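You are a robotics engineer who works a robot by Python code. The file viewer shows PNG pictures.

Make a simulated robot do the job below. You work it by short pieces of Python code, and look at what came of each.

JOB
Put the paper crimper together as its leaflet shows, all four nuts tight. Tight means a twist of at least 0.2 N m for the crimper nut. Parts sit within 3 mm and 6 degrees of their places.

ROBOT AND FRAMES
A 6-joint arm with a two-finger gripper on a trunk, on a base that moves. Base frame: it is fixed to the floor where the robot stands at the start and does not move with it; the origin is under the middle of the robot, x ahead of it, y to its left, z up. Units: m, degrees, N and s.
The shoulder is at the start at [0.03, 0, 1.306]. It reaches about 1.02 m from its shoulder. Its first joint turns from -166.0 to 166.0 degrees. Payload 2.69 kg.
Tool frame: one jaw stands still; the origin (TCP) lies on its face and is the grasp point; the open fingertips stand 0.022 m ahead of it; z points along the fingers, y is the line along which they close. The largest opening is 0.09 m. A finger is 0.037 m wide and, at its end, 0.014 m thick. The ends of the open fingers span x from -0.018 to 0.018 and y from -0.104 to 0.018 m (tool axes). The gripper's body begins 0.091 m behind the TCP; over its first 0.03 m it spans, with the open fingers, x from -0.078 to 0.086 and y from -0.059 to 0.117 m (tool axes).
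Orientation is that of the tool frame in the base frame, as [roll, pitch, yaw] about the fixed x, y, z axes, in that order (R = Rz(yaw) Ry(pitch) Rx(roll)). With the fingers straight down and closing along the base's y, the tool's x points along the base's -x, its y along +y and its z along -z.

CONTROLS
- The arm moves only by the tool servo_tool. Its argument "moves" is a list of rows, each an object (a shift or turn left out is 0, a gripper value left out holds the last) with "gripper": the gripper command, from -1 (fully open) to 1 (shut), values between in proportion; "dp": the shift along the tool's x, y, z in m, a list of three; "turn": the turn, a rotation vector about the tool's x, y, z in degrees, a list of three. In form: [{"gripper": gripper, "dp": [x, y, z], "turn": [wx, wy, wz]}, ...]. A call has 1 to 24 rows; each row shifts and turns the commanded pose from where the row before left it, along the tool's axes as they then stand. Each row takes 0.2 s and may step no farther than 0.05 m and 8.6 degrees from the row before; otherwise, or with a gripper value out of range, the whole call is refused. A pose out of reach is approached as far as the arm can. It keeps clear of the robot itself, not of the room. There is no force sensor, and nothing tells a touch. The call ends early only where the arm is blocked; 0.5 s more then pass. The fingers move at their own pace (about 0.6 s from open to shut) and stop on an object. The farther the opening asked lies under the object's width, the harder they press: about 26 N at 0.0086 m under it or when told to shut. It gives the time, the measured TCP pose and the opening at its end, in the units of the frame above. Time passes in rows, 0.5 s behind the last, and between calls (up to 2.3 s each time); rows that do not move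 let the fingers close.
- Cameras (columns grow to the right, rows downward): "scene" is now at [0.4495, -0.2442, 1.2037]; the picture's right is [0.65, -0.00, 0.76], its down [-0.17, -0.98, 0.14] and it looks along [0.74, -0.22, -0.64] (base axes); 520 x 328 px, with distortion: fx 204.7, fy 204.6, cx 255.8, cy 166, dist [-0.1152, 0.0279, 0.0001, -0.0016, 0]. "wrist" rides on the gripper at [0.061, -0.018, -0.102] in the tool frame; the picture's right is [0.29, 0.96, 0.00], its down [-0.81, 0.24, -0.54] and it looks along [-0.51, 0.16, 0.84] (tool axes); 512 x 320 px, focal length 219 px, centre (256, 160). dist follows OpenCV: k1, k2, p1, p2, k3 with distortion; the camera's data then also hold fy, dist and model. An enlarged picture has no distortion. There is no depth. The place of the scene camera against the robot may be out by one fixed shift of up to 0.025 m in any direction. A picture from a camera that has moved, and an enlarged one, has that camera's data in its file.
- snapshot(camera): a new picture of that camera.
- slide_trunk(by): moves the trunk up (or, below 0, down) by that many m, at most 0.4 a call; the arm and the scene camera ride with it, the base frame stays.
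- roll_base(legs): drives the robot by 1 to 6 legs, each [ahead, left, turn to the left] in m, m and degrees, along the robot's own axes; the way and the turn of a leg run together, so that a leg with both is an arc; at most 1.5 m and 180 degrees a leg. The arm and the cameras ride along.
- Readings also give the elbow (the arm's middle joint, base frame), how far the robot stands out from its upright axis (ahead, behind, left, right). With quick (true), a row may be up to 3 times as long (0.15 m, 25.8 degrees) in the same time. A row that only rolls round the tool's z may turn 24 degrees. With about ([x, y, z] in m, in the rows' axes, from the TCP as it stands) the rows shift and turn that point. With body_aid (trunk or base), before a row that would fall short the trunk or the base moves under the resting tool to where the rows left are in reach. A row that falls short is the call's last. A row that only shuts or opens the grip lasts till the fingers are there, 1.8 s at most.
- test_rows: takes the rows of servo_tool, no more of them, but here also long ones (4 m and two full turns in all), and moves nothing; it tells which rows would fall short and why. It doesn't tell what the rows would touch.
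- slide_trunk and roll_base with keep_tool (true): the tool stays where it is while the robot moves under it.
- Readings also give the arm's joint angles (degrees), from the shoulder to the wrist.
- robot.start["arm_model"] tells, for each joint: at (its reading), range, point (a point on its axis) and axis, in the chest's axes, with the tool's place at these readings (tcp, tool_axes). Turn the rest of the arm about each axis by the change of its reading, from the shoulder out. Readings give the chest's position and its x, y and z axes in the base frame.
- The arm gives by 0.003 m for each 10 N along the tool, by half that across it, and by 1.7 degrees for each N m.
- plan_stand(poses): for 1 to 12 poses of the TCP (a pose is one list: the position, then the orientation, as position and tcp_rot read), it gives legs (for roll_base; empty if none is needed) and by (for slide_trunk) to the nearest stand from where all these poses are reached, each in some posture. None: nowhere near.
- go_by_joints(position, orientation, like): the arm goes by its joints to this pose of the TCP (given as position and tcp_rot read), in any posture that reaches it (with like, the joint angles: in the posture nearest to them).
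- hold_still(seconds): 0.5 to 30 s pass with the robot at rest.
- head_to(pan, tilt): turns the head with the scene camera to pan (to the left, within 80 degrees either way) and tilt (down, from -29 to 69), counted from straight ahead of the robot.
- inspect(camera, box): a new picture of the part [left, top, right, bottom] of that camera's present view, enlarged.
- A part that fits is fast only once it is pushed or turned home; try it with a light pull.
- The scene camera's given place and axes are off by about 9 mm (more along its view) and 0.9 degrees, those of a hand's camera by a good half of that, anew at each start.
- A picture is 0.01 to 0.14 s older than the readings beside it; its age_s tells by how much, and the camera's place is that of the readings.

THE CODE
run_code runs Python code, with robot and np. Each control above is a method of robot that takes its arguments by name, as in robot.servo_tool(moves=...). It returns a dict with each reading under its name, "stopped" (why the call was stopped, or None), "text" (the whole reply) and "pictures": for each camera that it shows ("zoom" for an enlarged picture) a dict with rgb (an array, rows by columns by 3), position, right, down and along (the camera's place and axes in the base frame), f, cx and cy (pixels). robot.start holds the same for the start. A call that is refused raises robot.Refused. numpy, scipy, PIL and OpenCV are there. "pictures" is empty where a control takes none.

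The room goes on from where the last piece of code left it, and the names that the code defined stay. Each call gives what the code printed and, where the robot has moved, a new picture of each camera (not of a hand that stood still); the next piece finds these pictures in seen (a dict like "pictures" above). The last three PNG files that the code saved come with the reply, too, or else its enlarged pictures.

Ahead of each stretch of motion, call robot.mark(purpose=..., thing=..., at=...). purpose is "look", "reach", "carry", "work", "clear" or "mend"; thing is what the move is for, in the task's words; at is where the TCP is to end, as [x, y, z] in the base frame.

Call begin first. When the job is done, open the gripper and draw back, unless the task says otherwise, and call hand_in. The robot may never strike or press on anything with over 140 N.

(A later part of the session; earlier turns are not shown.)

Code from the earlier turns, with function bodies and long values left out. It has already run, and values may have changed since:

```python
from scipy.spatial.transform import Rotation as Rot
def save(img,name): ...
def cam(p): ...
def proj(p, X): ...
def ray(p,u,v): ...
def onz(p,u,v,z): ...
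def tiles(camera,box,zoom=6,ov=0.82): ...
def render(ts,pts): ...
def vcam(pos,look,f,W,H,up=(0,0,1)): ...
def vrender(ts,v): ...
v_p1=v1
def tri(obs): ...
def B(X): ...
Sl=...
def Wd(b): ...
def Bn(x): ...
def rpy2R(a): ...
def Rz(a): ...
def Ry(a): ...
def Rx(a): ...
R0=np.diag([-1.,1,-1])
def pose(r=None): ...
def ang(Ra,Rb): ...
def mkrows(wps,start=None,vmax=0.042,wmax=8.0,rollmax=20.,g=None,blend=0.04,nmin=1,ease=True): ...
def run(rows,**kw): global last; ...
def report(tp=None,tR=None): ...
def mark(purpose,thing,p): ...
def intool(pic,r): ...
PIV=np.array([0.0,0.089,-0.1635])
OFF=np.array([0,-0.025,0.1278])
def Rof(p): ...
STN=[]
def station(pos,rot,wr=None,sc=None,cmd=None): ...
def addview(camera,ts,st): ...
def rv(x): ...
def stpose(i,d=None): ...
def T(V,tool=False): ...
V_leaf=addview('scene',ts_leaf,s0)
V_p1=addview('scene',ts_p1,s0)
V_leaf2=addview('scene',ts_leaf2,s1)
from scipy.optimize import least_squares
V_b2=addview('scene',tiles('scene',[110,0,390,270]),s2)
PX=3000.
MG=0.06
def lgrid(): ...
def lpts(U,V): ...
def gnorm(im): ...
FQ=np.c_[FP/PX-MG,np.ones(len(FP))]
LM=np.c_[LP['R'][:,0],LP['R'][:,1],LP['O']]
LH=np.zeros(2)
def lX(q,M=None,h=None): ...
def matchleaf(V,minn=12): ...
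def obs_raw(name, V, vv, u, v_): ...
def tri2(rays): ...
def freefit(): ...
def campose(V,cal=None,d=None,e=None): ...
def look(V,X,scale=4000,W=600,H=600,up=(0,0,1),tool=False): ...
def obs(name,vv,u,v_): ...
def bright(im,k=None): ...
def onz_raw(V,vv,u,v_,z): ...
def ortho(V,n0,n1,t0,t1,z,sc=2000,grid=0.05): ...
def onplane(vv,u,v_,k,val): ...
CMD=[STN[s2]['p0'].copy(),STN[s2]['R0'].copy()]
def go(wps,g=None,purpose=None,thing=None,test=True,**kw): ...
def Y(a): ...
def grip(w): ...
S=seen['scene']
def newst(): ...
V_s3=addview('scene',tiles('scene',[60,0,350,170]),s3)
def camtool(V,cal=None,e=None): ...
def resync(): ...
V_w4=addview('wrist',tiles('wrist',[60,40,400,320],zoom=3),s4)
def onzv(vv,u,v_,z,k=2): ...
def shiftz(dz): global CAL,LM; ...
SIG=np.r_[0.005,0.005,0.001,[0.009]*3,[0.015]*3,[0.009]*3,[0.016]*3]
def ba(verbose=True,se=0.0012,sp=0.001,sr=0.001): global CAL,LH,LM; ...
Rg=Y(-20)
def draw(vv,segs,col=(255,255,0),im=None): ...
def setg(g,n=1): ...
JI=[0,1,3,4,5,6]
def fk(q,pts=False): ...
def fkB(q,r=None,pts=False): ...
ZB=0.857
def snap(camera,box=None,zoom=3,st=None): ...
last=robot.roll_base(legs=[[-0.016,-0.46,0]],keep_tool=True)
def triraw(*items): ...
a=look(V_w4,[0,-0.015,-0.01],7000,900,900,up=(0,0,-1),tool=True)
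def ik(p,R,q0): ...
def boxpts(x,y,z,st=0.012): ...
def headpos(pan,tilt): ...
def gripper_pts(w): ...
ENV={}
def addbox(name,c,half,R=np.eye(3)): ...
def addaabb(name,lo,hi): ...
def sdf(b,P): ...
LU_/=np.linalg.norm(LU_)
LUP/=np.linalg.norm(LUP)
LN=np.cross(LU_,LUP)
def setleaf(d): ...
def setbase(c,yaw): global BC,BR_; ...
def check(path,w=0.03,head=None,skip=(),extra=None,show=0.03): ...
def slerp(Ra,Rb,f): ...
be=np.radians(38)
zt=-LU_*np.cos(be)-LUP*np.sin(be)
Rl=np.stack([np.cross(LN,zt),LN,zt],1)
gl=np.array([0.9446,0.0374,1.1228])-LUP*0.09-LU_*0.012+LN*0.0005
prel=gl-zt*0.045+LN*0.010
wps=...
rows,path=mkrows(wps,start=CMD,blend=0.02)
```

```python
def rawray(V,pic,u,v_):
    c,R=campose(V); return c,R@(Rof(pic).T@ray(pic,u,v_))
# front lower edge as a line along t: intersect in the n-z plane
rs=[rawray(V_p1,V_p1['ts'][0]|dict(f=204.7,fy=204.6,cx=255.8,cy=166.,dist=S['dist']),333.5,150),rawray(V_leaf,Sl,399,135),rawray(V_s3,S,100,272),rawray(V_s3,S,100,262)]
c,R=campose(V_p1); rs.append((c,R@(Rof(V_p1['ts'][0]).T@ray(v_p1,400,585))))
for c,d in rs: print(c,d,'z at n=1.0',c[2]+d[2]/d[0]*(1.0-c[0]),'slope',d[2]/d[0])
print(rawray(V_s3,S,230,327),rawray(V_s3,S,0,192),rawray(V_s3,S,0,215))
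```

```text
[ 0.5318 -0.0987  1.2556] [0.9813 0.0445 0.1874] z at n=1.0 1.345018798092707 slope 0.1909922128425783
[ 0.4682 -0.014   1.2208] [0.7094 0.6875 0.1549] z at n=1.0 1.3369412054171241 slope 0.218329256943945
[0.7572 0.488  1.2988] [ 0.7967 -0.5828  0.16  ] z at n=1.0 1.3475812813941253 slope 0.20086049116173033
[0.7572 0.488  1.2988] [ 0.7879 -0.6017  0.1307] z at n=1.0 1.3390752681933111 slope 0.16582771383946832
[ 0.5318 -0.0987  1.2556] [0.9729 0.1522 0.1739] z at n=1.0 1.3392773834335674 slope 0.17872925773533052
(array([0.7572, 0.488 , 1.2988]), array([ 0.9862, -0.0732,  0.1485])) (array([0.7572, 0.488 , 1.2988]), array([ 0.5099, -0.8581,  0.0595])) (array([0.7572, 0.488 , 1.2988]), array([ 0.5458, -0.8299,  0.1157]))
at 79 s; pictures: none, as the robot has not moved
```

```python
last=robot.head_to(pan=0,tilt=12)
mark('clear','crimper base',CMD[0]+Rg@[0.033,0.006,0])
setg(grip(0.022))
wps=[(CMD[0]+Rg@[0.033,0.009,-0.005],Rg),([1.068,0.012,0.998],Rg),([1.025,-0.11,1.0],Rg),([0.92,-0.11,1.025],slerp(Rg,Rl,0.4)),([0.895,-0.05,1.06],slerp(Rg,Rl,0.85)),(prel,Rl)]
rows,path=mkrows(wps,start=CMD,blend=0.02,vmax=0.03); check(path,0.022,show=0.02)
r=go(wps,purpose='reach',thing='leaflet',blend=0.02,vmax=0.03)
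s6=newst(); V_w6=snap('wrist',[0,0,512,260],zoom=4,st=s6); V_s6=snap('scene',[0,0,520,328],zoom=4,st=s6)
print(matchleaf(V_w6),matchleaf(V_s6)); ba()
```

```text
p [1.0945 0.0168 0.9456] open 0.0221 J [-3.2, 53.2, 0.0, 65.0, 0.1, 61.5, 24.8] err mm [0.5 4.8 1.1] rot [-0.03 -0.09  0.  ]
J range [  -4.   29.   68.    0.   53. -105.] [ 21.  52. 101.  43.  93.  26.]
[(('fix', 'rod0'), -1, 0), (('mov', 'leaflet'), 6, 21), (('fix', 'leaflet'), 10, 21), (('fore', 'shelf'), 10, 3), (('fix', 'sign'), 13, 5), (('mov', 'sign'), 14, 4), (('head', 'rod0'), 15, 5), (('mov', 'rod0'), 15, 0)]
p [0.9053 0.0109 1.0749] open 0.0221 J [14.0, 38.8, 0.0, 90.2, 43.4, 92.7, -104.9] err mm [ 0.1 -1.5  0.8] rot [-0.07 -0.11 -0.03]
0 306
cost 53.158898176768275
CAL [ -1.5  -3.5   7.   -4.3   3.4   3.3 -13.5  -5.2  -4.8  -4.1   3.5   7.4  -2.5 -11.3  15.8]
sd  [0.4 0.5 1.  0.6 0.7 0.6 0.4 0.4 1.  0.3 0.2 0.2 0.6 0.4 0.5]
[0, 1, 2, 3, 10] [[ 0.1  0.4  0.1  0.3 -0.  -0.4]
 [-0.1 -0.4  0.   0.3  0.2 -0.1]
 [ 0.4 -0.2  0.  -0.  -0.3  0. ]
 [ 0.1  0.2  0.4 -1.   0.4  0.5]
 [-0.6 -0.  -0.6  0.2 -0.5  0.3]]
[[0.5, -0.5], [1.5, 0.7], [0.5, 0.4], [0.0, 0.0], [0.3, -0.0], [0.4, -0.1], [-0.0, 0.0], [0.4, 0.0], [0.0, 0.0], [-0.1, 0.4], [0.1, -0.2], [-0.0, 0.0], [-1.8, -0.2], [-1.2, -0.6], [0.2, 0.1]]
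at 86 s; pictures: scene, wrist, 510_zoom.png, 511_zoom.png, 512_zoom.png
```

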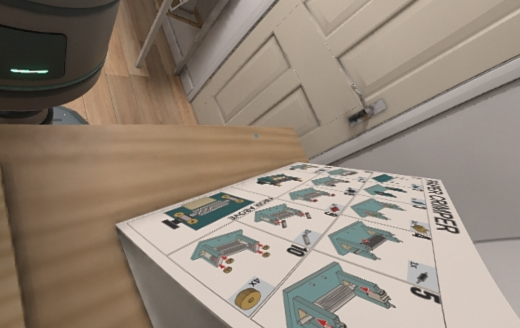

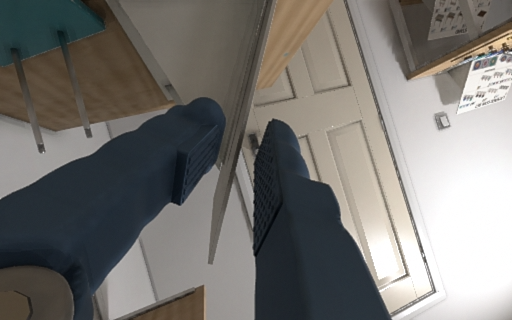

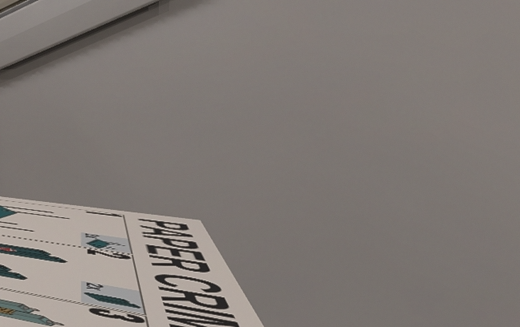

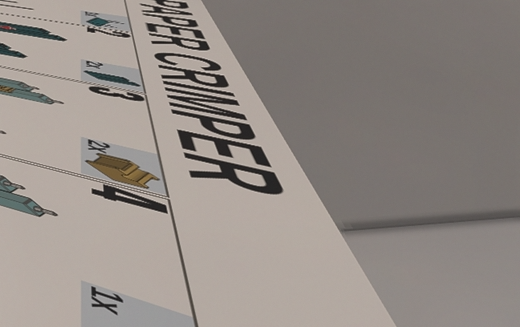

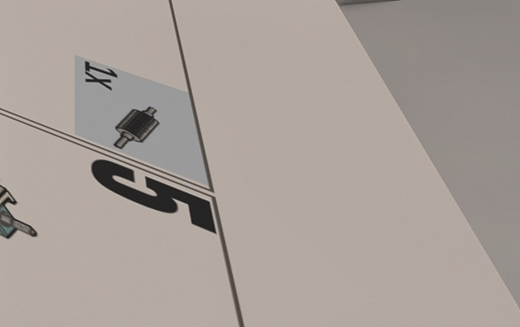

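```python
V_w6['ts']+=tiles('wrist',[170,220,260,300],zoom=6)
TRc=lX(np.array([1421/PX-MG,134/PX-MG,1])); print(TRc)
a=look(V_w6,TRc,12000,500,500); b=look(V_leaf,TRc,12000,500,500); c_=look(V_leaf2,TRc,12000,500,500); d_=look(V_b2,TRc,12000,500,500)
save(np.hstack([draw(x,[[TRc]]) for x in (a,b,d_)]),'tr.png')
```

```text
[0.9448 0.0374 1.123 ]
at 86 s; pictures: tr.png
```

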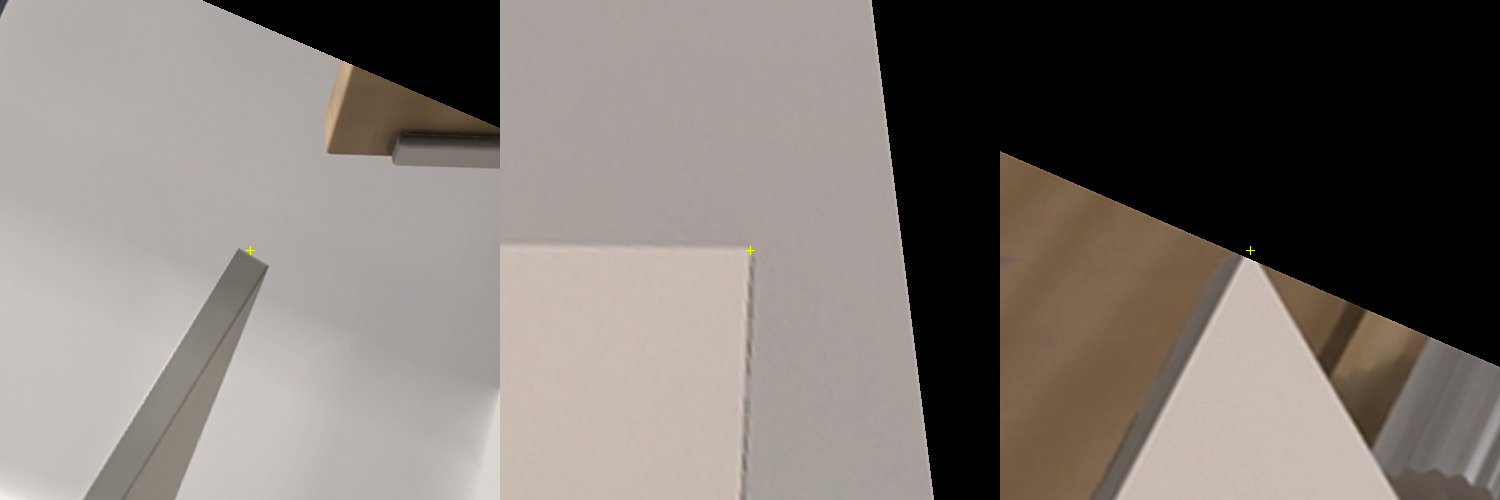

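```python
obs('TR',a,240,249); obs('TR',b,251,250); obs('TR',d_,249,252)
SIG[2]=0.004; ba()
r=go([(gl-zt*0.004+LN*0.008,Rl),(gl+LN*0.0005,Rl)],purpose='reach',thing='leaflet',vmax=0.02,blend=0.006)
setg(1.0)
g0=CMD[0].copy()
r=go([(g0+[0,0.02,0.0],Rl)],purpose='carry',thing='leaflet',vmax=0.007)
print(r['chest axes'])
```

```text
cost 53.54290805584155
CAL [ -1.6  -3.5   4.7  -4.4   3.4   3.3 -13.4  -5.1  -2.5  -4.1   3.5   7.4  -2.5 -11.3  15.8]
sd  [0.3 0.4 1.4 0.6 0.7 0.6 0.3 0.3 1.4 0.3 0.2 0.2 0.6 0.4 0.5]
[0, 1, 2, 3, 10] [[ 0.1  0.4  0.1  0.3 -0.  -0.4]
 [-0.1 -0.4  0.   0.2  0.2 -0.1]
 [ 0.4 -0.2  0.  -0.  -0.2  0. ]
 [ 0.1  0.2  0.4 -1.   0.4  0.5]
 [-0.5 -0.1 -0.6  0.2 -0.5  0.2]]
[[0.5, -0.5], [1.5, 0.7], [0.5, 0.4], [-0.0, 0.0], [0.3, -0.0], [0.3, -0.2], [0.0, 0.0], [0.3, 0.0], [-0.0, -0.0], [-0.2, 0.4], [0.1, -0.2], [0.0, 0.0], [-1.8, -0.3], [-1.1, -0.6], [0.0, 0.0], [0.4, 0.3]]
p [0.8982 0.0453 1.0457] open 0.0221 J [10.8, 39.6, 0.0, 93.9, 45.6, 87.7, -106.3] err mm [-0.1 -2.3  0.3] rot [-0.03 -0.04 -0.16]
p [0.8982 0.0458 1.0454] open 0.0026 J [10.8, 39.7, 0.0, 93.8, 45.6, 87.8, -106.3] err mm [-0.  -1.8  0. ] rot [ 0.13  0.03 -0.13]
p [0.8987 0.0655 1.0461] open 0.0026 J [8.9, 39.3, 0.0, 94.5, 46.8, 86.6, -105.5] err mm [ 0.4 -2.1  0.7] rot [ 0.09 -0.03 -0.2 ]
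[[0.9506, -0.3105, -0.0035], [0.3105, 0.9506, 0.0004], [0.0032, -0.0014, 1.0]]
at 89 s; pictures: scene, wrist
```

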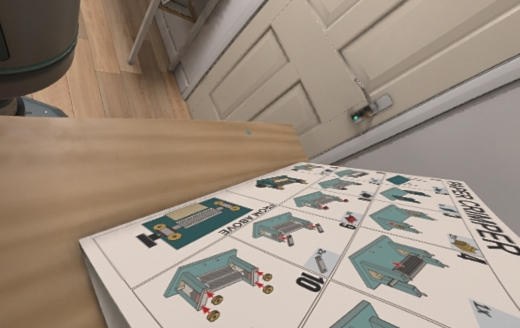

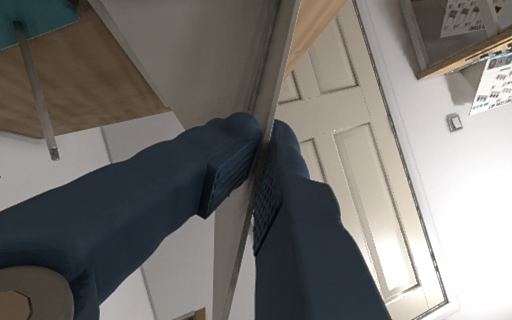

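```python
ZB=0.8595
r=go([(g0+[-0.008,0.06,0.001],Rl),(g0+[-0.008,0.183,0.001],Rl)],purpose='carry',thing='leaflet',vmax=0.02)
def leafpose(V,guess):
    global LM
    keep=LM.copy(); LM=LM+np.outer(guess,np.r_[LH,1]); n=matchleaf(V); LM=keep
    if not n: print('no match'); return
    ids,d=V['leaf']; V['leaf']=None; c,R=campose(V); X=lX(FQ[ids]); O=lX(np.array([0.205,0.135,1]))
    def res(x):
        e=((X-O)@rv(x[3:]).T+O+x[:3]-c)@R; e/=np.linalg.norm(e,axis=1)[:,None]; return (e-d).ravel()
    x=least_squares(res,np.r_[guess,0,0,0]).x; print('leaflet n',n,'shift',x[:3],'rot deg',np.degrees(x[3:])); return x
s7=newst(); V=snap('scene',[60,140,520,328],zoom=4,st=s7); xl=leafpose(V,np.array([-0.008,0.183,0]))
save(ortho(V,0.6,1.0,0.0,0.6,ZB,sc=2000),'leafmoved.png')
```

```text
p [0.8906 0.229  1.0472] open 0.0026 J [-7.2, 38.3, 0.0, 96.1, 57.1, 77.0, -98.6] err mm [ 0.3 -1.6  0.8] rot [-0.19 -0.12 -0.3 ]
leaflet n 301 shift [-0.0068  0.1824  0.0004] rot deg [-0.4356  0.024  -0.2311]
at 92 s; pictures: scene, wrist, leafmoved.png
```

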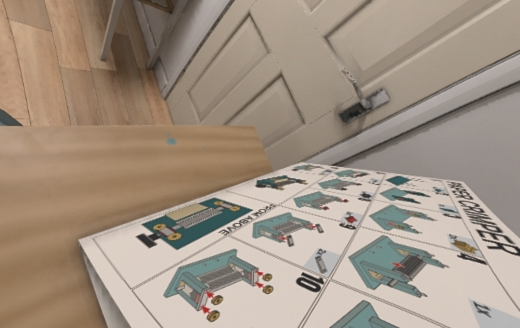

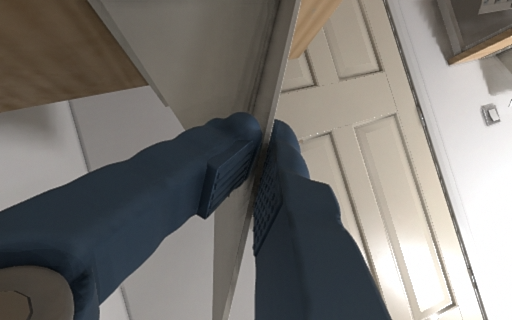

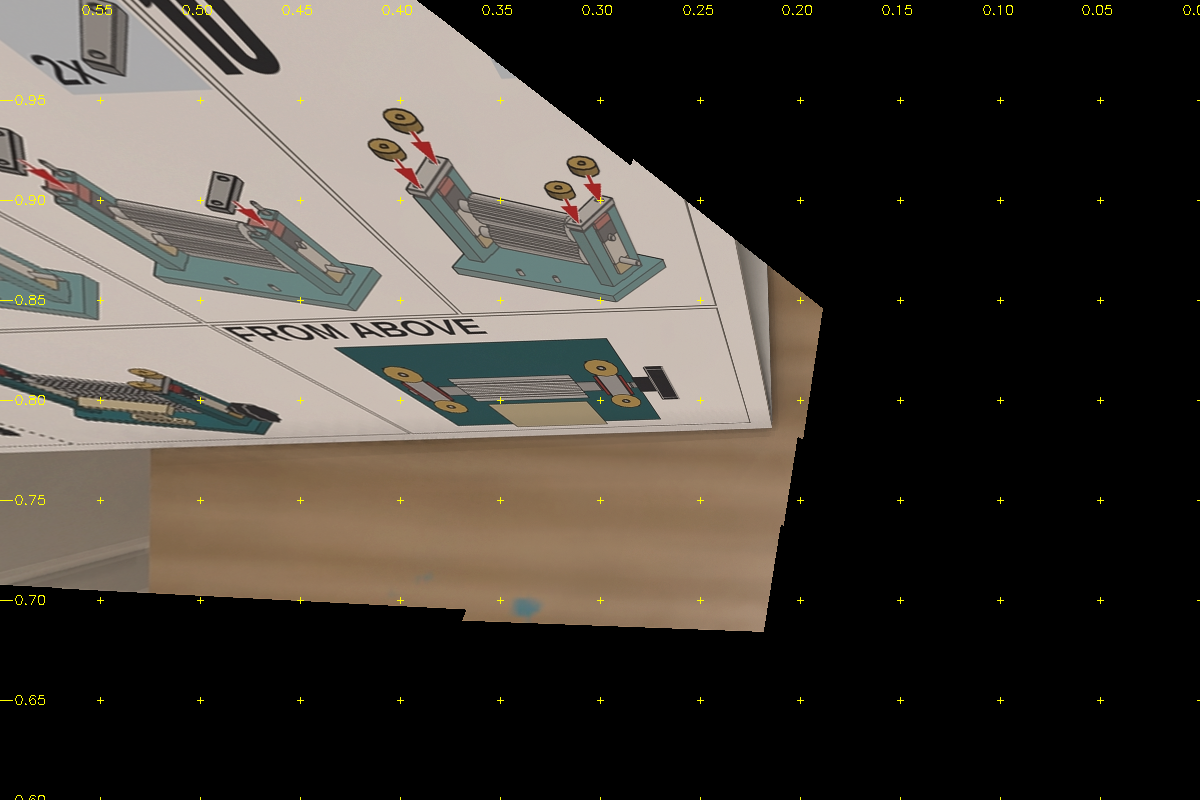

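```python
def gripper_pts(w):
    parts={}
    parts['fix']=np.vstack([boxpts((-.018,.018),(0,.010),(0.012,.022),.005),boxpts((-.018,.018),(0,.015),(-.03,0.012),.007),boxpts((-.02,.02),(0,.024),(-.055,-.03)),boxpts((-.022,.022),(0,.035),(-.091,-.055))])
    piv=np.array([-0.055,-0.084]); Lf=0.10
    tip=np.array([-w-0.007,piv[1]+np.sqrt(Lf**2-(w+0.007-0.055)**2)]); d=(tip-piv)/np.linalg.norm(tip-piv); nn=np.array([d[1],-d[0]])
    mv=[]
    for s_ in np.linspace(0,1,14):
        c=piv+(tip-piv)*s_; rad=0.018*(1-s_)+0.007*s_
        for o in ([nn*rad,-nn*rad]+([d*rad,(d+nn)*rad*.707,(d-nn)*rad*.707] if s_==1 else [])):
            for x in np.linspace(-.018,.018,5): mv.append([x,*(c+o)])
    parts['mov']=np.array(mv)
    parts['body']=boxpts((-.064,.086),(-.059,.075),(-.165,-.091),.012)
    return parts
def check(path,w=0.03,head=None,skip=(),extra=None,show=0.03):
    head=head or last['head pan, tilt']; G=gripper_pts(w)
    if extra is not None: G['held']=extra
    hp,Rh=headpos(*head); G['head']=PIV+boxpts((-.046,.046),(-.058,.025),(-0.02,.08),.015)@Rh.T
    q=last['joint angles']; best={}; Q=[]
    for k,(p,R) in enumerate(path):
        q,P,err=ik(p,R,q); Q.append(q)
        if err>1e-3: print('ik fail at',k)
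        S_={n:(p+g@R.T,0) for n,g in G.items()}
        S_['wrist']=(p+np.array([[0,0,-z] for z in (0.17,0.2,0.238)])@R.T,0.058)
        S_['fore']=(np.linspace(P[2],P[4],12),0.055); S_['upper']=(np.linspace(P[1],P[2],10),0.065)
        for n,(pts,rad) in S_.items():
            for e,b in ENV.items():
                if e in skip: continue
                d=sdf(b,pts).min()-rad
                if d<best.get((n,e),(9,))[0]: best[(n,e)]=(d,k)
    Q=np.array(Q); print('J range',np.round(Q.min(0)[JI]),np.round(Q.max(0)[JI]))
    print([(k,round(v_[0]*1000),v_[1]) for k,v_ in sorted(best.items(),key=lambda x:x[1][0]) if v_[0]<show])
addaabb('bench',[0.671,-0.635,0.8],[1.245,0.527,ZB]); setleaf(np.array([-0.007,0.222,0.002])); setbase((1.091,0.100),18.7)
def hookpose(mid,yaw,back=0.0,up=0.0,tilt=20):
    Rb=Rz(yaw); return np.array([mid[0],mid[1],ZB+0.016])+Rb@[0.0157+back,0.016,0.0284+up], Rb@Ry(-tilt)@R0
mid0=(BC+BR_@[-0.055,0,0])[:2]; print(mid0)
gl2=g0+[-0.008,0.222,-0.0005]
p1,Rh1=hookpose(mid0,18.7,0.006,0.03)
print(Rh1)
wps=[(gl2-zt*0.04+LN*0.009,Rl),([0.88,0.15,1.075],slerp(Rl,Rh1,0.15)),([0.91,0.07,1.03],slerp(Rl,Rh1,0.7)),([0.97,0.075,0.96],Rh1),(p1,Rh1)]
rows,path=mkrows(wps,start=(gl2,Rl),blend=0.025); print(len(rows)); check(path,0.031,head=(60,25))
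pull=[hookpose((n_,t_),y_) for n_,t_,y_ in [(mid0[0],mid0[1],18.7),(0.95,0.080,11),(0.85,0.078,4),(0.75,0.078,0),(0.68,0.078,0)]]
check(pull,0.031,head=(60,25),skip=['rod0','rod1','rod2','rod3','plate']); check(pull[:1],0.031,head=(60,25))
```

```text
[1.0389 0.0824]
[[-0.8901 -0.3206  0.324 ]
 [-0.3013  0.9472  0.1097]
 [-0.342   0.     -0.9397]]
15
J range [-10.  21.  93.   6.  20. -96.] [  1.  42. 115.  58.  77. -12.]
[(('fix', 'leaflet'), 5, 0), (('mov', 'leaflet'), 20, 0), (('fix', 'rod2'), 26, 14), (('mov', 'rod0'), 27, 14)]
J range [ -30.   18.   95. -129.    6.  -13.] [-10.  44. 154.   7.  22. 160.]
[(('fix', 'bench'), 18, 0), (('mov', 'bench'), 18, 0), (('head', 'leaflet'), 20, 1)]
J range [-10.  44.  95.   7.  22. -13.] [-10.  44.  95.   7.  22. -13.]
[(('fix', 'plate'), 2, 0), (('mov', 'plate'), 2, 0), (('body', 'rod2'), 9, 0), (('fix', 'bench'), 18, 0), (('mov', 'bench'), 18, 0), (('fix', 'rod2'), 27, 0), (('mov', 'rod0'), 27, 0)]
at 92 s; pictures: none, as the robot has not moved
```

```python
r=go([(gl2,Rl)],purpose='carry',thing='leaflet',vmax=0.018)
mark('clear','leaflet',gl2-zt*0.04)
setg(grip(0.031))
last=robot.head_to(pan=60,tilt=25)
wps=[(gl2-zt*0.04+LN*0.009,Rl),([0.88,0.15,1.08],slerp(Rl,Rh1,0.3)),([0.93,0.07,1.075],Rh1)]
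rows,path=mkrows(wps,start=CMD,blend=0.025); check(path,0.031)
r=go(wps,purpose='reach',thing='crimper base',blend=0.025)
last=robot.slide_trunk(by=-0.12); report(); print(last['chest position'])
CMD[0],CMD[1]=resync()
wps=[(p1,Rh1)]
rows,path=mkrows(wps,start=CMD); check(path,0.031)
r=go(wps,purpose='reach',thing='crimper base',vmax=0.035)
V=snap('wrist',[0,0,512,320],zoom=3)
save(ortho(V,0.93,1.2,-0.08,0.26,ZB+0.016,sc=3000,grid=0.02),'hook0.png')
```

```text
p [0.8911 0.2687 1.0463] open 0.0026 J [-10.9, 39.6, 0.0, 94.0, 59.0, 75.6, -96.7] err mm [ 0.8 -0.9  1.4] rot [0.04 0.08 0.17]
p [0.8895 0.2684 1.0462] open 0.0309 J [-11.0, 39.5, 0.0, 94.2, 59.1, 75.4, -96.7] err mm [-0.8 -1.2  1.3] rot [0.08 0.15 0.24]
J range [ -9.  15.  94.   5.  32. -96.] [ -2.  39. 113.  58.  77. -12.]
[(('fix', 'leaflet'), 5, 0), (('mov', 'leaflet'), 18, 1)]
p [0.9304 0.0673 1.0765] open 0.0309 J [-8.9, 14.8, 0.0, 112.9, 5.8, 32.3, -12.7] err mm [ 0.4 -2.7  1.5] rot [ 0.36 -0.19  0.2 ]
p [0.9291 0.0668 0.9579] open 0.0309 J [-8.9, 15.0, 0.0, 113.0, 5.9, 32.0, -12.8]
[0.3298, -0.1665, 0.9988]
J range [-10.  18.  88.   4.  33. -13.] [ -9.  33. 110.   6.  39. -10.]
[(('fix', 'rod2'), 26, 4), (('mov', 'rod0'), 27, 4)]
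p [1.0551 0.1054 0.932 ] open 0.0309 J [-10.4, 32.9, 0.0, 88.3, 3.2, 39.3, -9.1] err mm [ 0.8  0.9 -1.9] rot [-0.46  0.48  0.2 ]
at 102 s; pictures: scene, wrist, hook0.png
```

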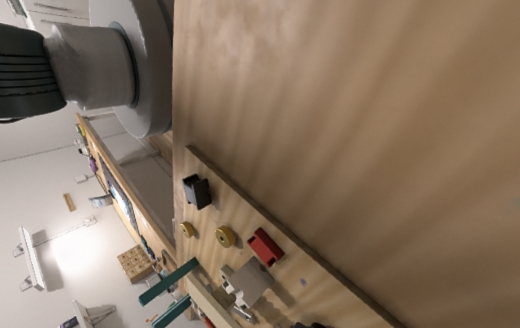

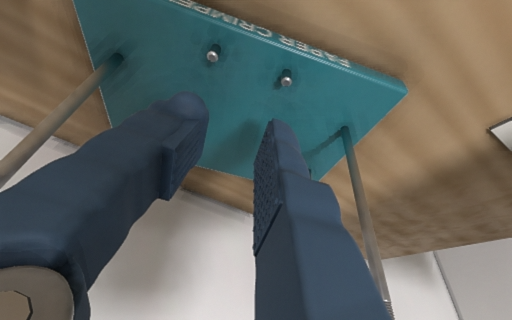

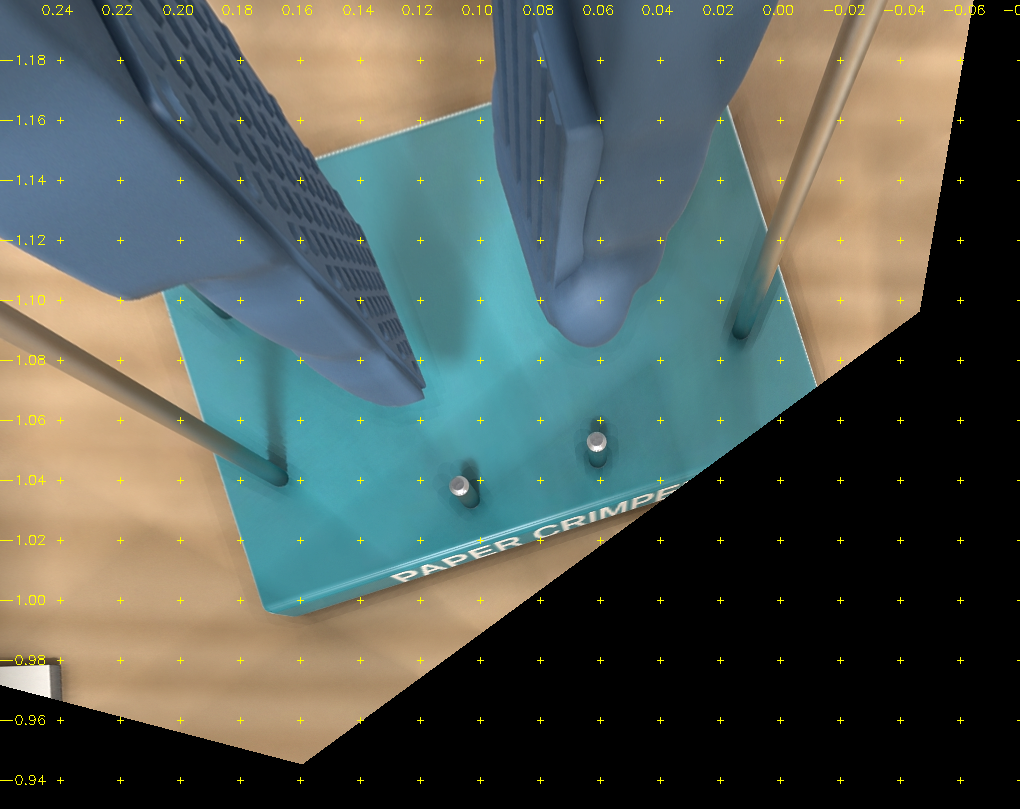

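```python
def meas():
    p,R=resync(); return p,R
def errs():
    p,R=meas(); print('settled err mm',np.round((p-CMD[0])*1000,1),'rot',np.round(np.degrees(Rot.from_matrix(R@CMD[1].T).as_rotvec()),2)); return p,R
s_=robot.snapshot(camera='wrist'); print(s_['text']); print(s_.keys())
errs()
for s_ in STN:
    if s_['cmd'] is not None: print(np.round((s_['p0']-s_['cmd'][0])*1000,1),np.round(np.degrees(Rot.from_matrix(s_['R0']@s_['cmd'][1].T).as_rotvec()),2))
```

```text
taken
dict_keys(['stopped', 'text', 'taken', 'pictures'])
settled err mm [ 0.4  0.4 -2.1] rot [-0.46  0.31  0.09]
[0.4 1.6 0.6] [ 0.32 -0.37 -0.12]
[-0.4 -0.7 -0. ] [-0.07 -0.08 -0.14]
[ 0.1 -1.7 -0.3] [ 0.01  0.01 -0.12]
[0.1 0.2 0.2] [-0.11  0.04 -0.01]
[-0.7 -2.8 -7.9] [-0.51  0.33 -0.01]
[ 1.4  3.5 -0.3] [-0.02  0.07 -0.02]
[ 0.1  5.5 -0.7] [-0.12  0.02 -0.18]
[-0.4 -2.3  0.1] [-0.09 -0.1  -0.05]
[-0.2 -1.8  0.7] [-0.19 -0.02 -0.38]
[ 0.4  0.4 -2.1] [-0.46  0.31  0.09]
at 102 s; pictures: none, as the robot has not moved
```

```python
CMD[0],CMD[1]=meas()
mid0=np.array([1.0404,0.082])
r=go([hookpose(mid0,17.8,0.006,0.0)],purpose='reach',thing='crimper base',vmax=0.012)
V=snap('wrist',[100,0,400,200],zoom=5)
a=look(V,[*mid0,0.885],9000,900,600)
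r=go([hookpose(mid0-[0.015,0.001],17.3),hookpose((0.97,0.080),12)],purpose='carry',thing='crimper base',vmax=0.012)
V=snap('wrist',[0,0,512,320],zoom=4)
b=look(V,[0.97,0.08,0.885],9000,900,600)
save(np.hstack([bright(a['rgb']),bright(b['rgb'])]),'hook1.png')
save(ortho(V,0.88,1.15,-0.08,0.28,ZB+0.016,sc=2500,grid=0.02),'hook2.png')
```

```text
p [1.0559 0.1044 0.9041] open 0.0309 J [-10.3, 34.5, 0.0, 90.0, 3.6, 35.5, -8.2] err mm [-0.3  0.6  0.2] rot [ 0.15  0.15 -0.23]
p [0.9893 0.0995 0.909 ] open 0.0309 J [-12.4, 25.5, 0.0, 105.3, -2.0, 27.2, 3.9] err mm [7.2 0.6 5.1] rot [ 0.35 -1.66 -0.3 ]
at 105 s; pictures: scene, wrist, hook1.png, hook2.png
```

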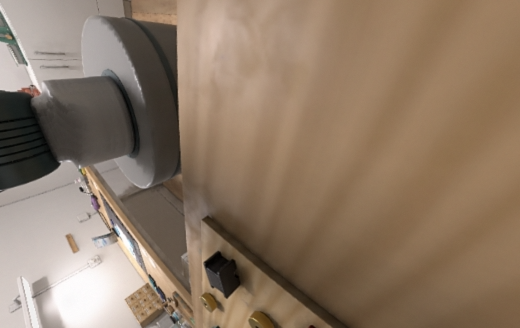

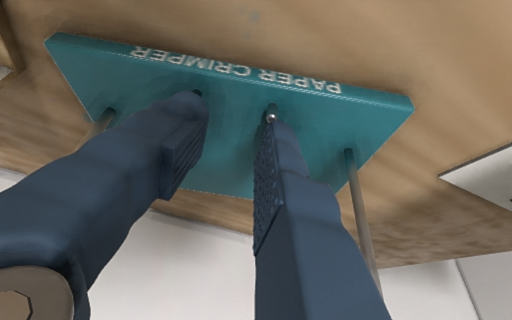

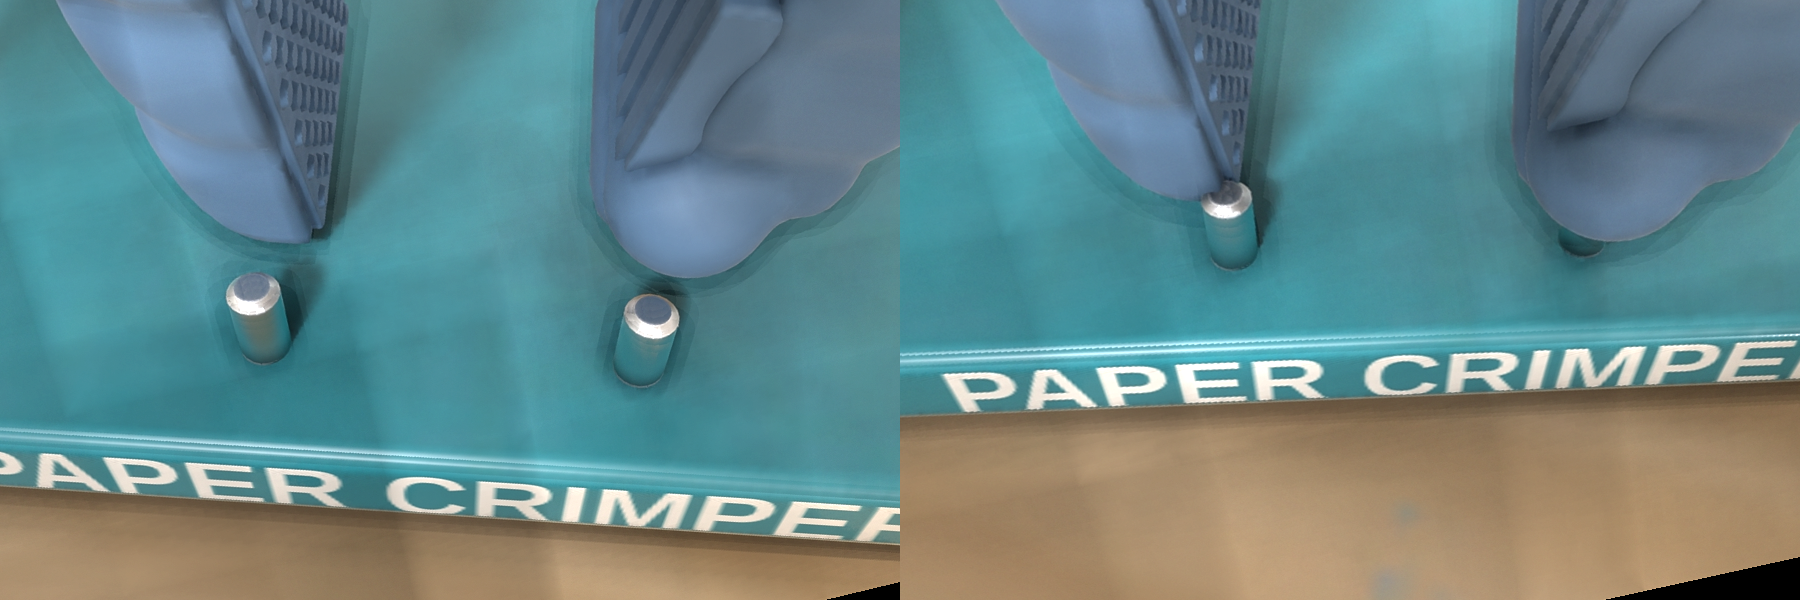

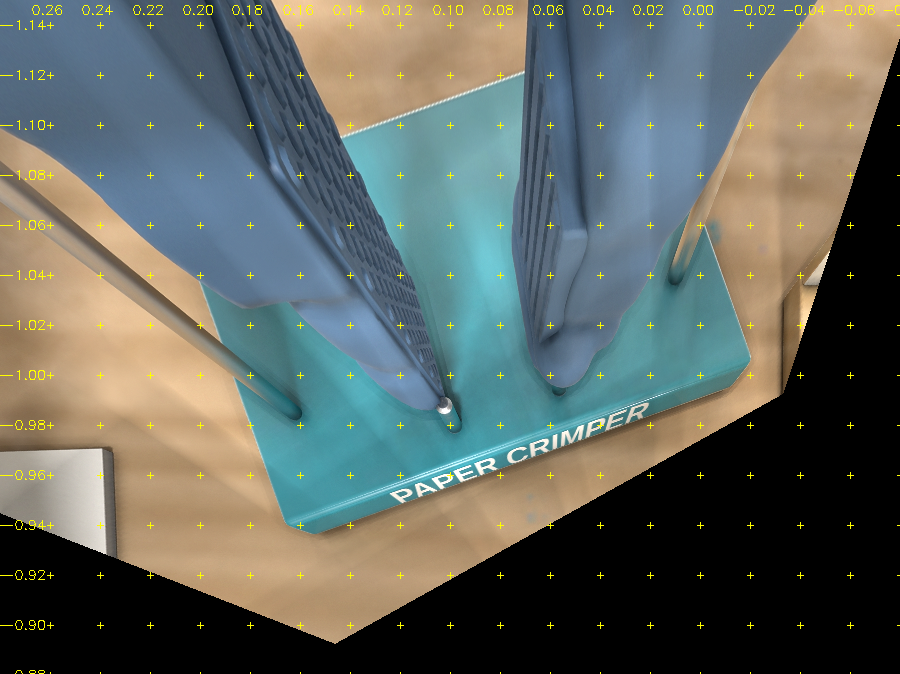

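```python
mid1=np.array([0.987,0.0775])
r=go([hookpose(mid1,18,0.007,0.001),hookpose(mid1,18,0.007,-0.007)],purpose='mend',thing='crimper base',vmax=0.008,blend=0.003)
errs()
V=snap('wrist',[100,0,400,200],zoom=5)
a=look(V,[*mid1,0.885],9000,900,600)
save(bright(a['rgb']),'hook1.png')
```

```text
p [1.003  0.1002 0.9022] open 0.0309 J [-11.0, 28.6, 0.0, 101.2, 4.0, 30.1, -8.4] err mm [-0.6  0.5  5.3] rot [ 0.24 -0.13 -0.03]
settled err mm [-1.   0.2  4.9] rot [ 0.13 -0.15 -0.09]
at 106 s; pictures: scene, wrist, hook1.png
```

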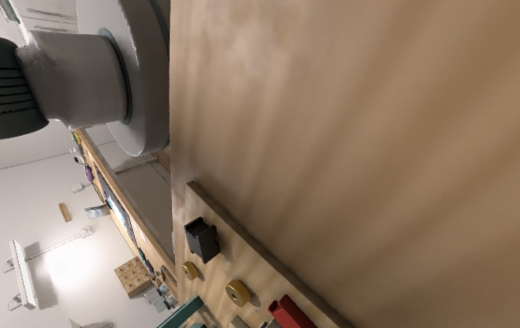

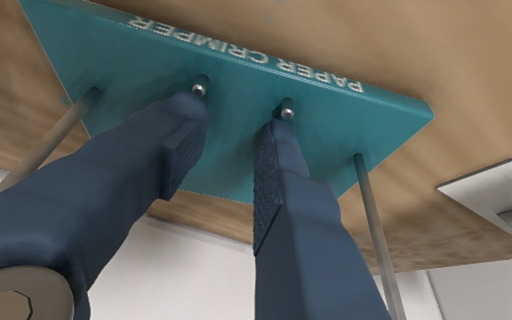

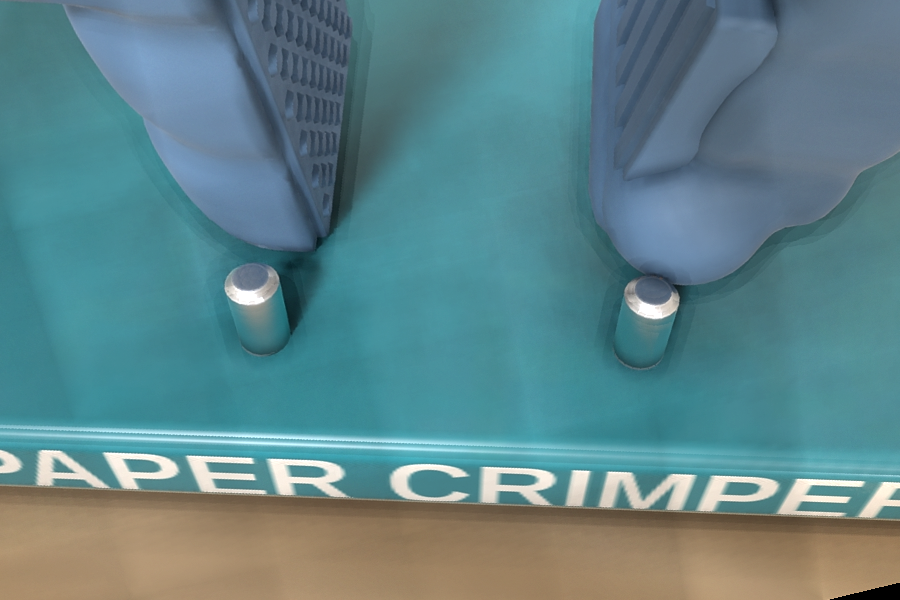

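```python
wps=[hookpose((mid1[0]-s_,mid1[1]+0.02*s_),18*np.exp(-max(s_-0.008,0)/0.13),0,-0.007) for s_ in (0.008,0.05,0.10,0.15)]
r=go(wps,purpose='carry',thing='crimper base',vmax=0.012,blend=0.01)
V=snap('wrist',[0,0,512,320],zoom=4)
save(ortho(V,0.78,1.05,-0.08,0.28,ZB+0.016,sc=2800,grid=0.02),'hook2.png')
```

```text
p [0.8507 0.1005 0.8976] open 0.0309 J [-18.2, 12.7, 0.0, 128.1, -13.8, 19.8, 26.0] err mm [-0.2  2.4  0.7] rot [ 0.22 -0.28  0.03]
at 110 s; pictures: scene, wrist, hook2.png
```

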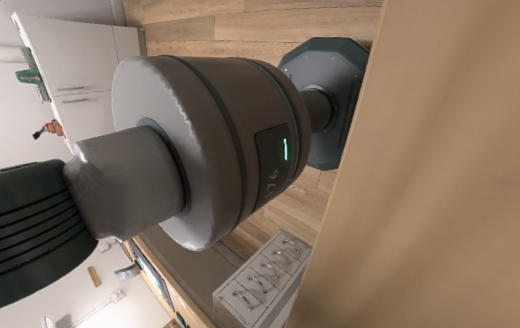

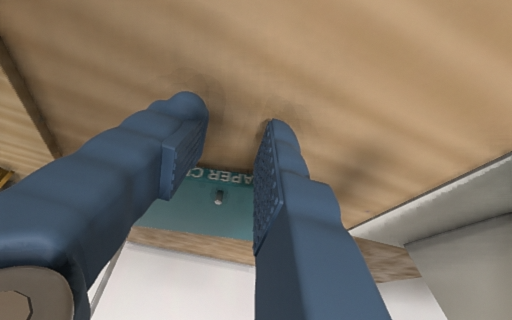

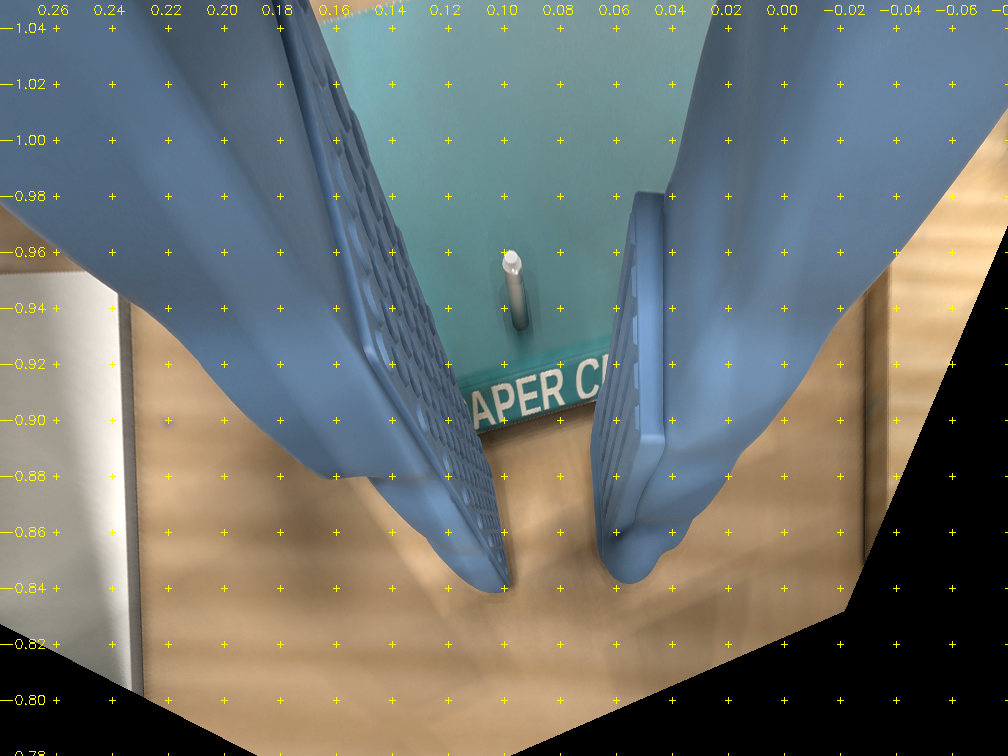

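```python
setbase((0.993,0.087),15)
def pushpose(c,yaw,back=0.0,up=0.0,lean=15,side=0.0):
    Rb=Rz(yaw); R=Rb@Ry(lean)@Y(-90)
    tip=np.array([c[0],c[1],ZB+0.005+up])+Rb@[0.069+back,side,0]
    return tip-R@[0,0,0.022],R
pp,Rp=pushpose((0.993,0.087),15,0.012,0.06); print(pp,Rp)
wps=[([0.86,0.095,0.945],slerp(CMD[1],Rp,0.25)),([0.92,0.085,0.96],slerp(CMD[1],Rp,0.75)),([1.0,0.09,0.955],slerp(CMD[1],Rp,0.95)),(pp,Rp)]
rows,path=mkrows(wps,start=CMD,blend=0.025); print(len(rows)); check(path,0.075,head=(0,20))
check([pushpose((0.993,0.087),15,0.0,0.0),pushpose((0.9,0.078),6),pushpose((0.738,0.075),0)],0.075,head=(0,20),skip=['rod0','rod1','rod2','rod3','plate'])
check([pushpose((0.993,0.087),15,0.0,0.0)],0.075,head=(0,20))
```

```text
[1.0767 0.1094 0.9458] [[-0.2588  0.933  -0.25  ]
 [ 0.9659  0.25   -0.067 ]
 [ 0.     -0.2588 -0.9659]]
14
J range [-19.  13.  22. -13.  24.  29.] [-11.  66. 126.  -0. 106.  88.]
[(('head', 'wall'), -20, 13), (('head', 'leaflet'), 2, 5), (('head', 'rod3'), 18, 7), (('fix', 'bench'), 20, 0), (('mov', 'bench'), 23, 0), (('fix', 'rod2'), 27, 8)]
J range [-12.  24.  42.  -0.  59.  88.] [-10.  61. 111.   4.  92. 101.]
[(('head', 'wall'), -8, 0), (('fix', 'bench'), 2, 0), (('mov', 'bench'), 29, 0)]
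J range [-11.  61.  42.  -0.  92.  88.] [-11.  61.  42.  -0.  92.  88.]
[(('head', 'wall'), -8, 0), (('fix', 'plate'), 0, 0), (('fix', 'bench'), 2, 0), (('body', 'rod3'), 10, 0), (('mov', 'plate'), 13, 0), (('body', 'rod1'), 16, 0), (('mov', 'bench'), 29, 0)]
at 110 s; pictures: none, as the robot has not moved
```

```python
pp,Rp=pushpose((0.993,0.087),15,0.008,0.04,lean=13)
wps=[([0.86,0.09,0.94],slerp(CMD[1],Rp,0.25)),([0.92,0.07,0.955],slerp(CMD[1],Rp,0.75)),([1.0,0.085,0.945],slerp(CMD[1],Rp,0.95)),(pp,Rp)]
rows,path=mkrows(wps,start=CMD,blend=0.025)
for hd in [(-70,40),(70,40),(60,25),(80,50)]:
    check(path+[pushpose((0.993,0.087),15,0.008,0.0,lean=13)],0.075,head=hd)
```

```text
J range [-18.  13.  37. -13.  24.  29.] [-11.  61. 126.  -0.  95.  88.]
[(('head', 'wall'), -13, 13), (('fix', 'bench'), 3, 14), (('fix', 'plate'), 8, 14), (('mov', 'plate'), 10, 14), (('body', 'rod3'), 13, 14), (('body', 'rod1'), 18, 14), (('mov', 'bench'), 22, 0), (('head', 'leaflet'), 24, 3)]
J range [-18.  13.  37. -13.  24.  29.] [-11.  61. 126.  -0.  95.  88.]
[(('fix', 'bench'), 3, 14), (('head', 'wall'), 6, 13), (('fix', 'plate'), 8, 14), (('mov', 'plate'), 10, 14), (('body', 'rod3'), 13, 14), (('body', 'rod1'), 18, 14), (('head', 'leaflet'), 20, 5), (('mov', 'bench'), 22, 0)]
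J range [-18.  13.  37. -13.  24.  29.] [-11.  61. 126.  -0.  95.  88.]
[(('head', 'wall'), 1, 13), (('fix', 'bench'), 3, 14), (('fix', 'plate'), 8, 14), (('mov', 'plate'), 10, 14), (('body', 'rod3'), 13, 14), (('head', 'leaflet'), 16, 7), (('body', 'rod1'), 18, 14), (('head', 'rod3'), 21, 9), (('mov', 'bench'), 22, 0)]
J range [-18.  13.  37. -13.  24.  29.] [-11.  61. 126.  -0.  95.  88.]
[(('fix', 'bench'), 3, 14), (('fix', 'plate'), 8, 14), (('mov', 'plate'), 10, 14), (('head', 'wall'), 11, 13), (('body', 'rod3'), 13, 14), (('body', 'rod1'), 18, 14), (('mov', 'bench'), 22, 0), (('head', 'leaflet'), 23, 4)]
at 110 s; pictures: none, as the robot has not moved
```

```python
last=robot.head_to(pan=80,tilt=45)
pp,Rp=pushpose((0.993,0.087),15,0.0,0.045,lean=11)
wps=[([0.86,0.09,0.94],slerp(CMD[1],Rp,0.25)),([0.92,0.07,0.955],slerp(CMD[1],Rp,0.75)),([1.0,0.085,0.945],slerp(CMD[1],Rp,0.95)),(pp,Rp)]
rows,path=mkrows(wps,start=CMD,blend=0.025); check(path,0.085)
r=go(wps,g=grip(0.085),purpose='reach',thing='crimper base',blend=0.025,vmax=0.035)
print(r['stands out'],r['head pan, tilt'])
V=snap('wrist',[0,0,512,320],zoom=3)
save(ortho(V,0.88,1.12,-0.08,0.24,ZB+0.016,sc=3200,grid=0.02),'push0.png')
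```

```text
J range [-18.  12.  46. -13.  24.  29.] [-11.  55. 126.  -0.  90.  88.]
[(('fix', 'bench'), 19, 0), (('head', 'wall'), 21, 12), (('head', 'leaflet'), 22, 3), (('mov', 'bench'), 25, 0)]
p [1.063  0.1062 0.9322] open 0.0850 J [-11.3, 54.1, 0.0, 47.4, -0.3, 89.3, 88.1] err mm [-0.7  0.2  1.1] rot [-0.03  0.1  -0.1 ]
[0.827, 0.27, 0.27, 0.27] [80.0, 45.0]
at 114 s; pictures: scene, wrist, push0.png
```

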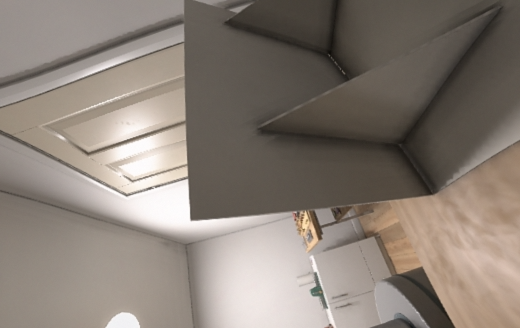

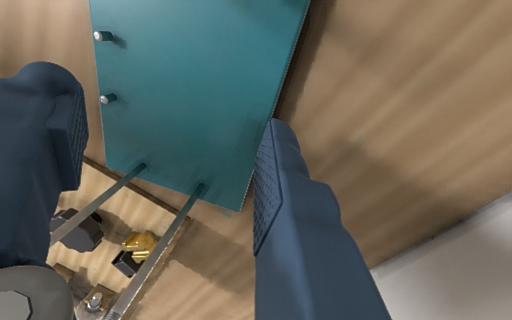

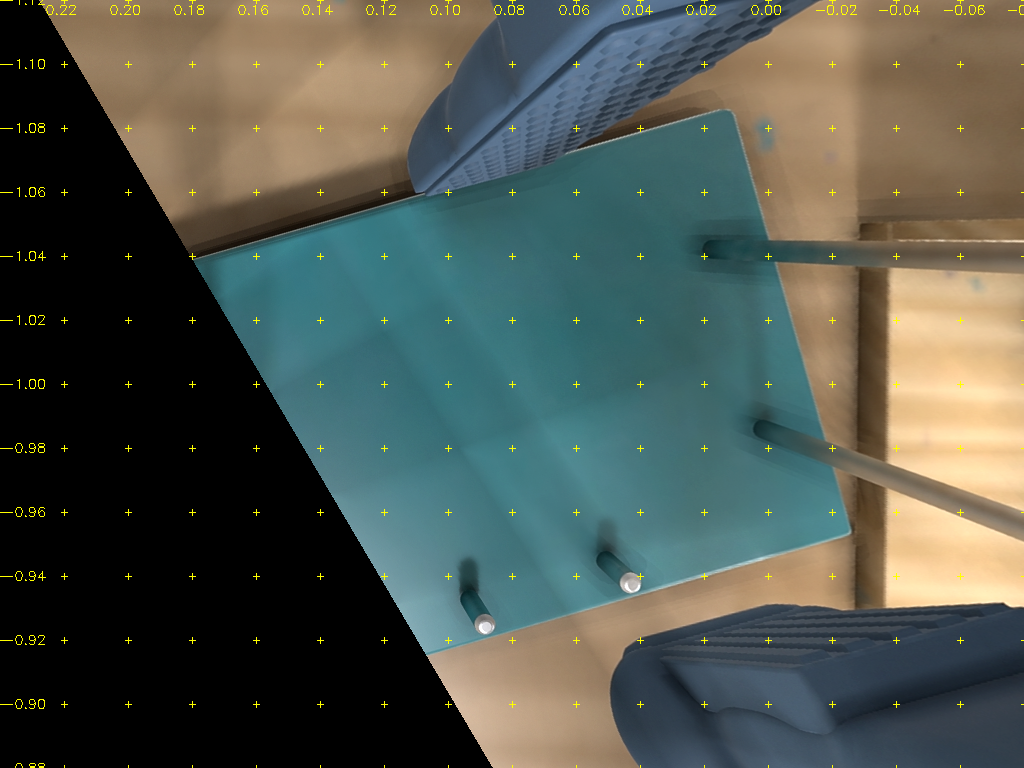

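```python
c0=np.array([0.9933,0.0889]); SD=-0.017
r=go([pushpose(c0,15.5,0.008,0.02,11,SD),pushpose(c0,15.5,0.008,0.0,11,SD)],purpose='reach',thing='crimper base',vmax=0.02,blend=0.008)
wps=[pushpose(c0-[0.005,0],15.5,0,0,11,SD),pushpose(c0-[0.045,0.002],13,0,0,11,SD),pushpose(c0-[0.09,0.004],9.5,0,0,11,SD)]
r=go(wps,purpose='carry',thing='crimper base',vmax=0.012,blend=0.01)
V=snap('wrist',[0,0,512,320],zoom=3)
save(ortho(V,0.78,1.02,-0.08,0.24,ZB+0.016,sc=3200,grid=0.02),'push0.png')
```

```text
p [1.0753 0.0949 0.8863] open 0.0850 J [-10.2, 57.9, 0.0, 46.8, -0.7, 86.1, 86.6] err mm [-0.8  0.7  0.2] rot [ 0.03 -0.1  -0.1 ]
p [0.986  0.0804 0.891 ] open 0.0850 J [-10.3, 40.1, 0.0, 80.1, 0.3, 68.5, 92.1] err mm [7.7 0.2 4.9] rot [ 0.1  -1.81  0.3 ]
at 118 s; pictures: scene, wrist, push0.png
```

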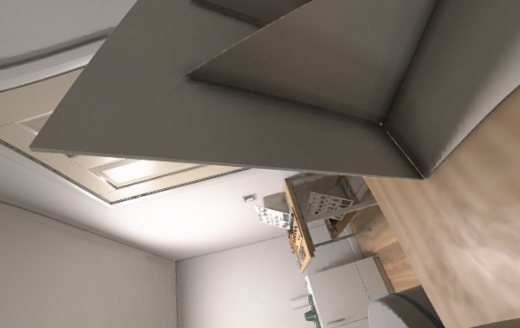

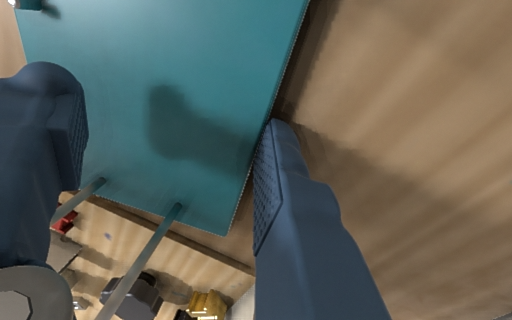

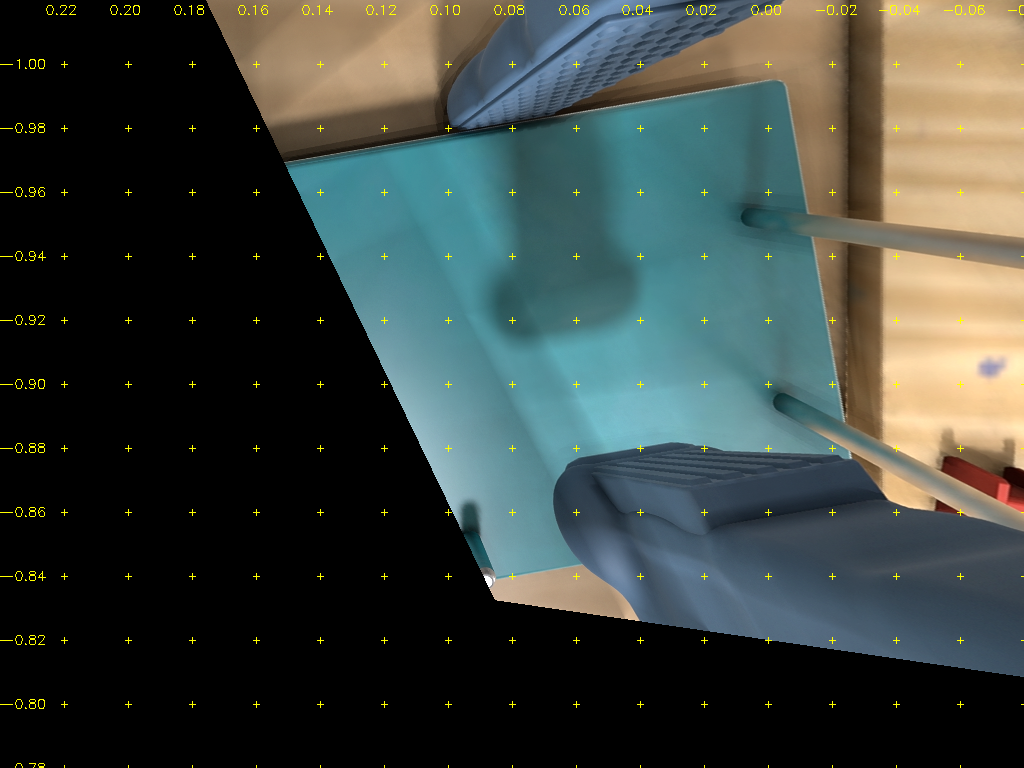

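```python
wps=[pushpose((0.89,0.0845),8.7,0,-0.003,11,SD),pushpose((0.81,0.084),4.2,0,-0.003,11,SD),pushpose((0.745,0.084),0.6,0,-0.003,11,SD)]
r=go(wps,purpose='carry',thing='crimper base',vmax=0.015,blend=0.01)
V=snap('wrist',[0,0,512,320],zoom=3)
save(ortho(V,0.64,0.88,-0.08,0.24,ZB+0.016,sc=3200,grid=0.02),'push0.png')
```

```text
p [0.8266 0.0675 0.8888] open 0.0850 J [-11.9, 21.3, 0.0, 113.7, 2.8, 53.4, 101.5] err mm [ 8.3 -0.3  5.7] rot [ 0.21 -2.1  -0.4 ]
at 121 s; pictures: scene, wrist, push0.png
```

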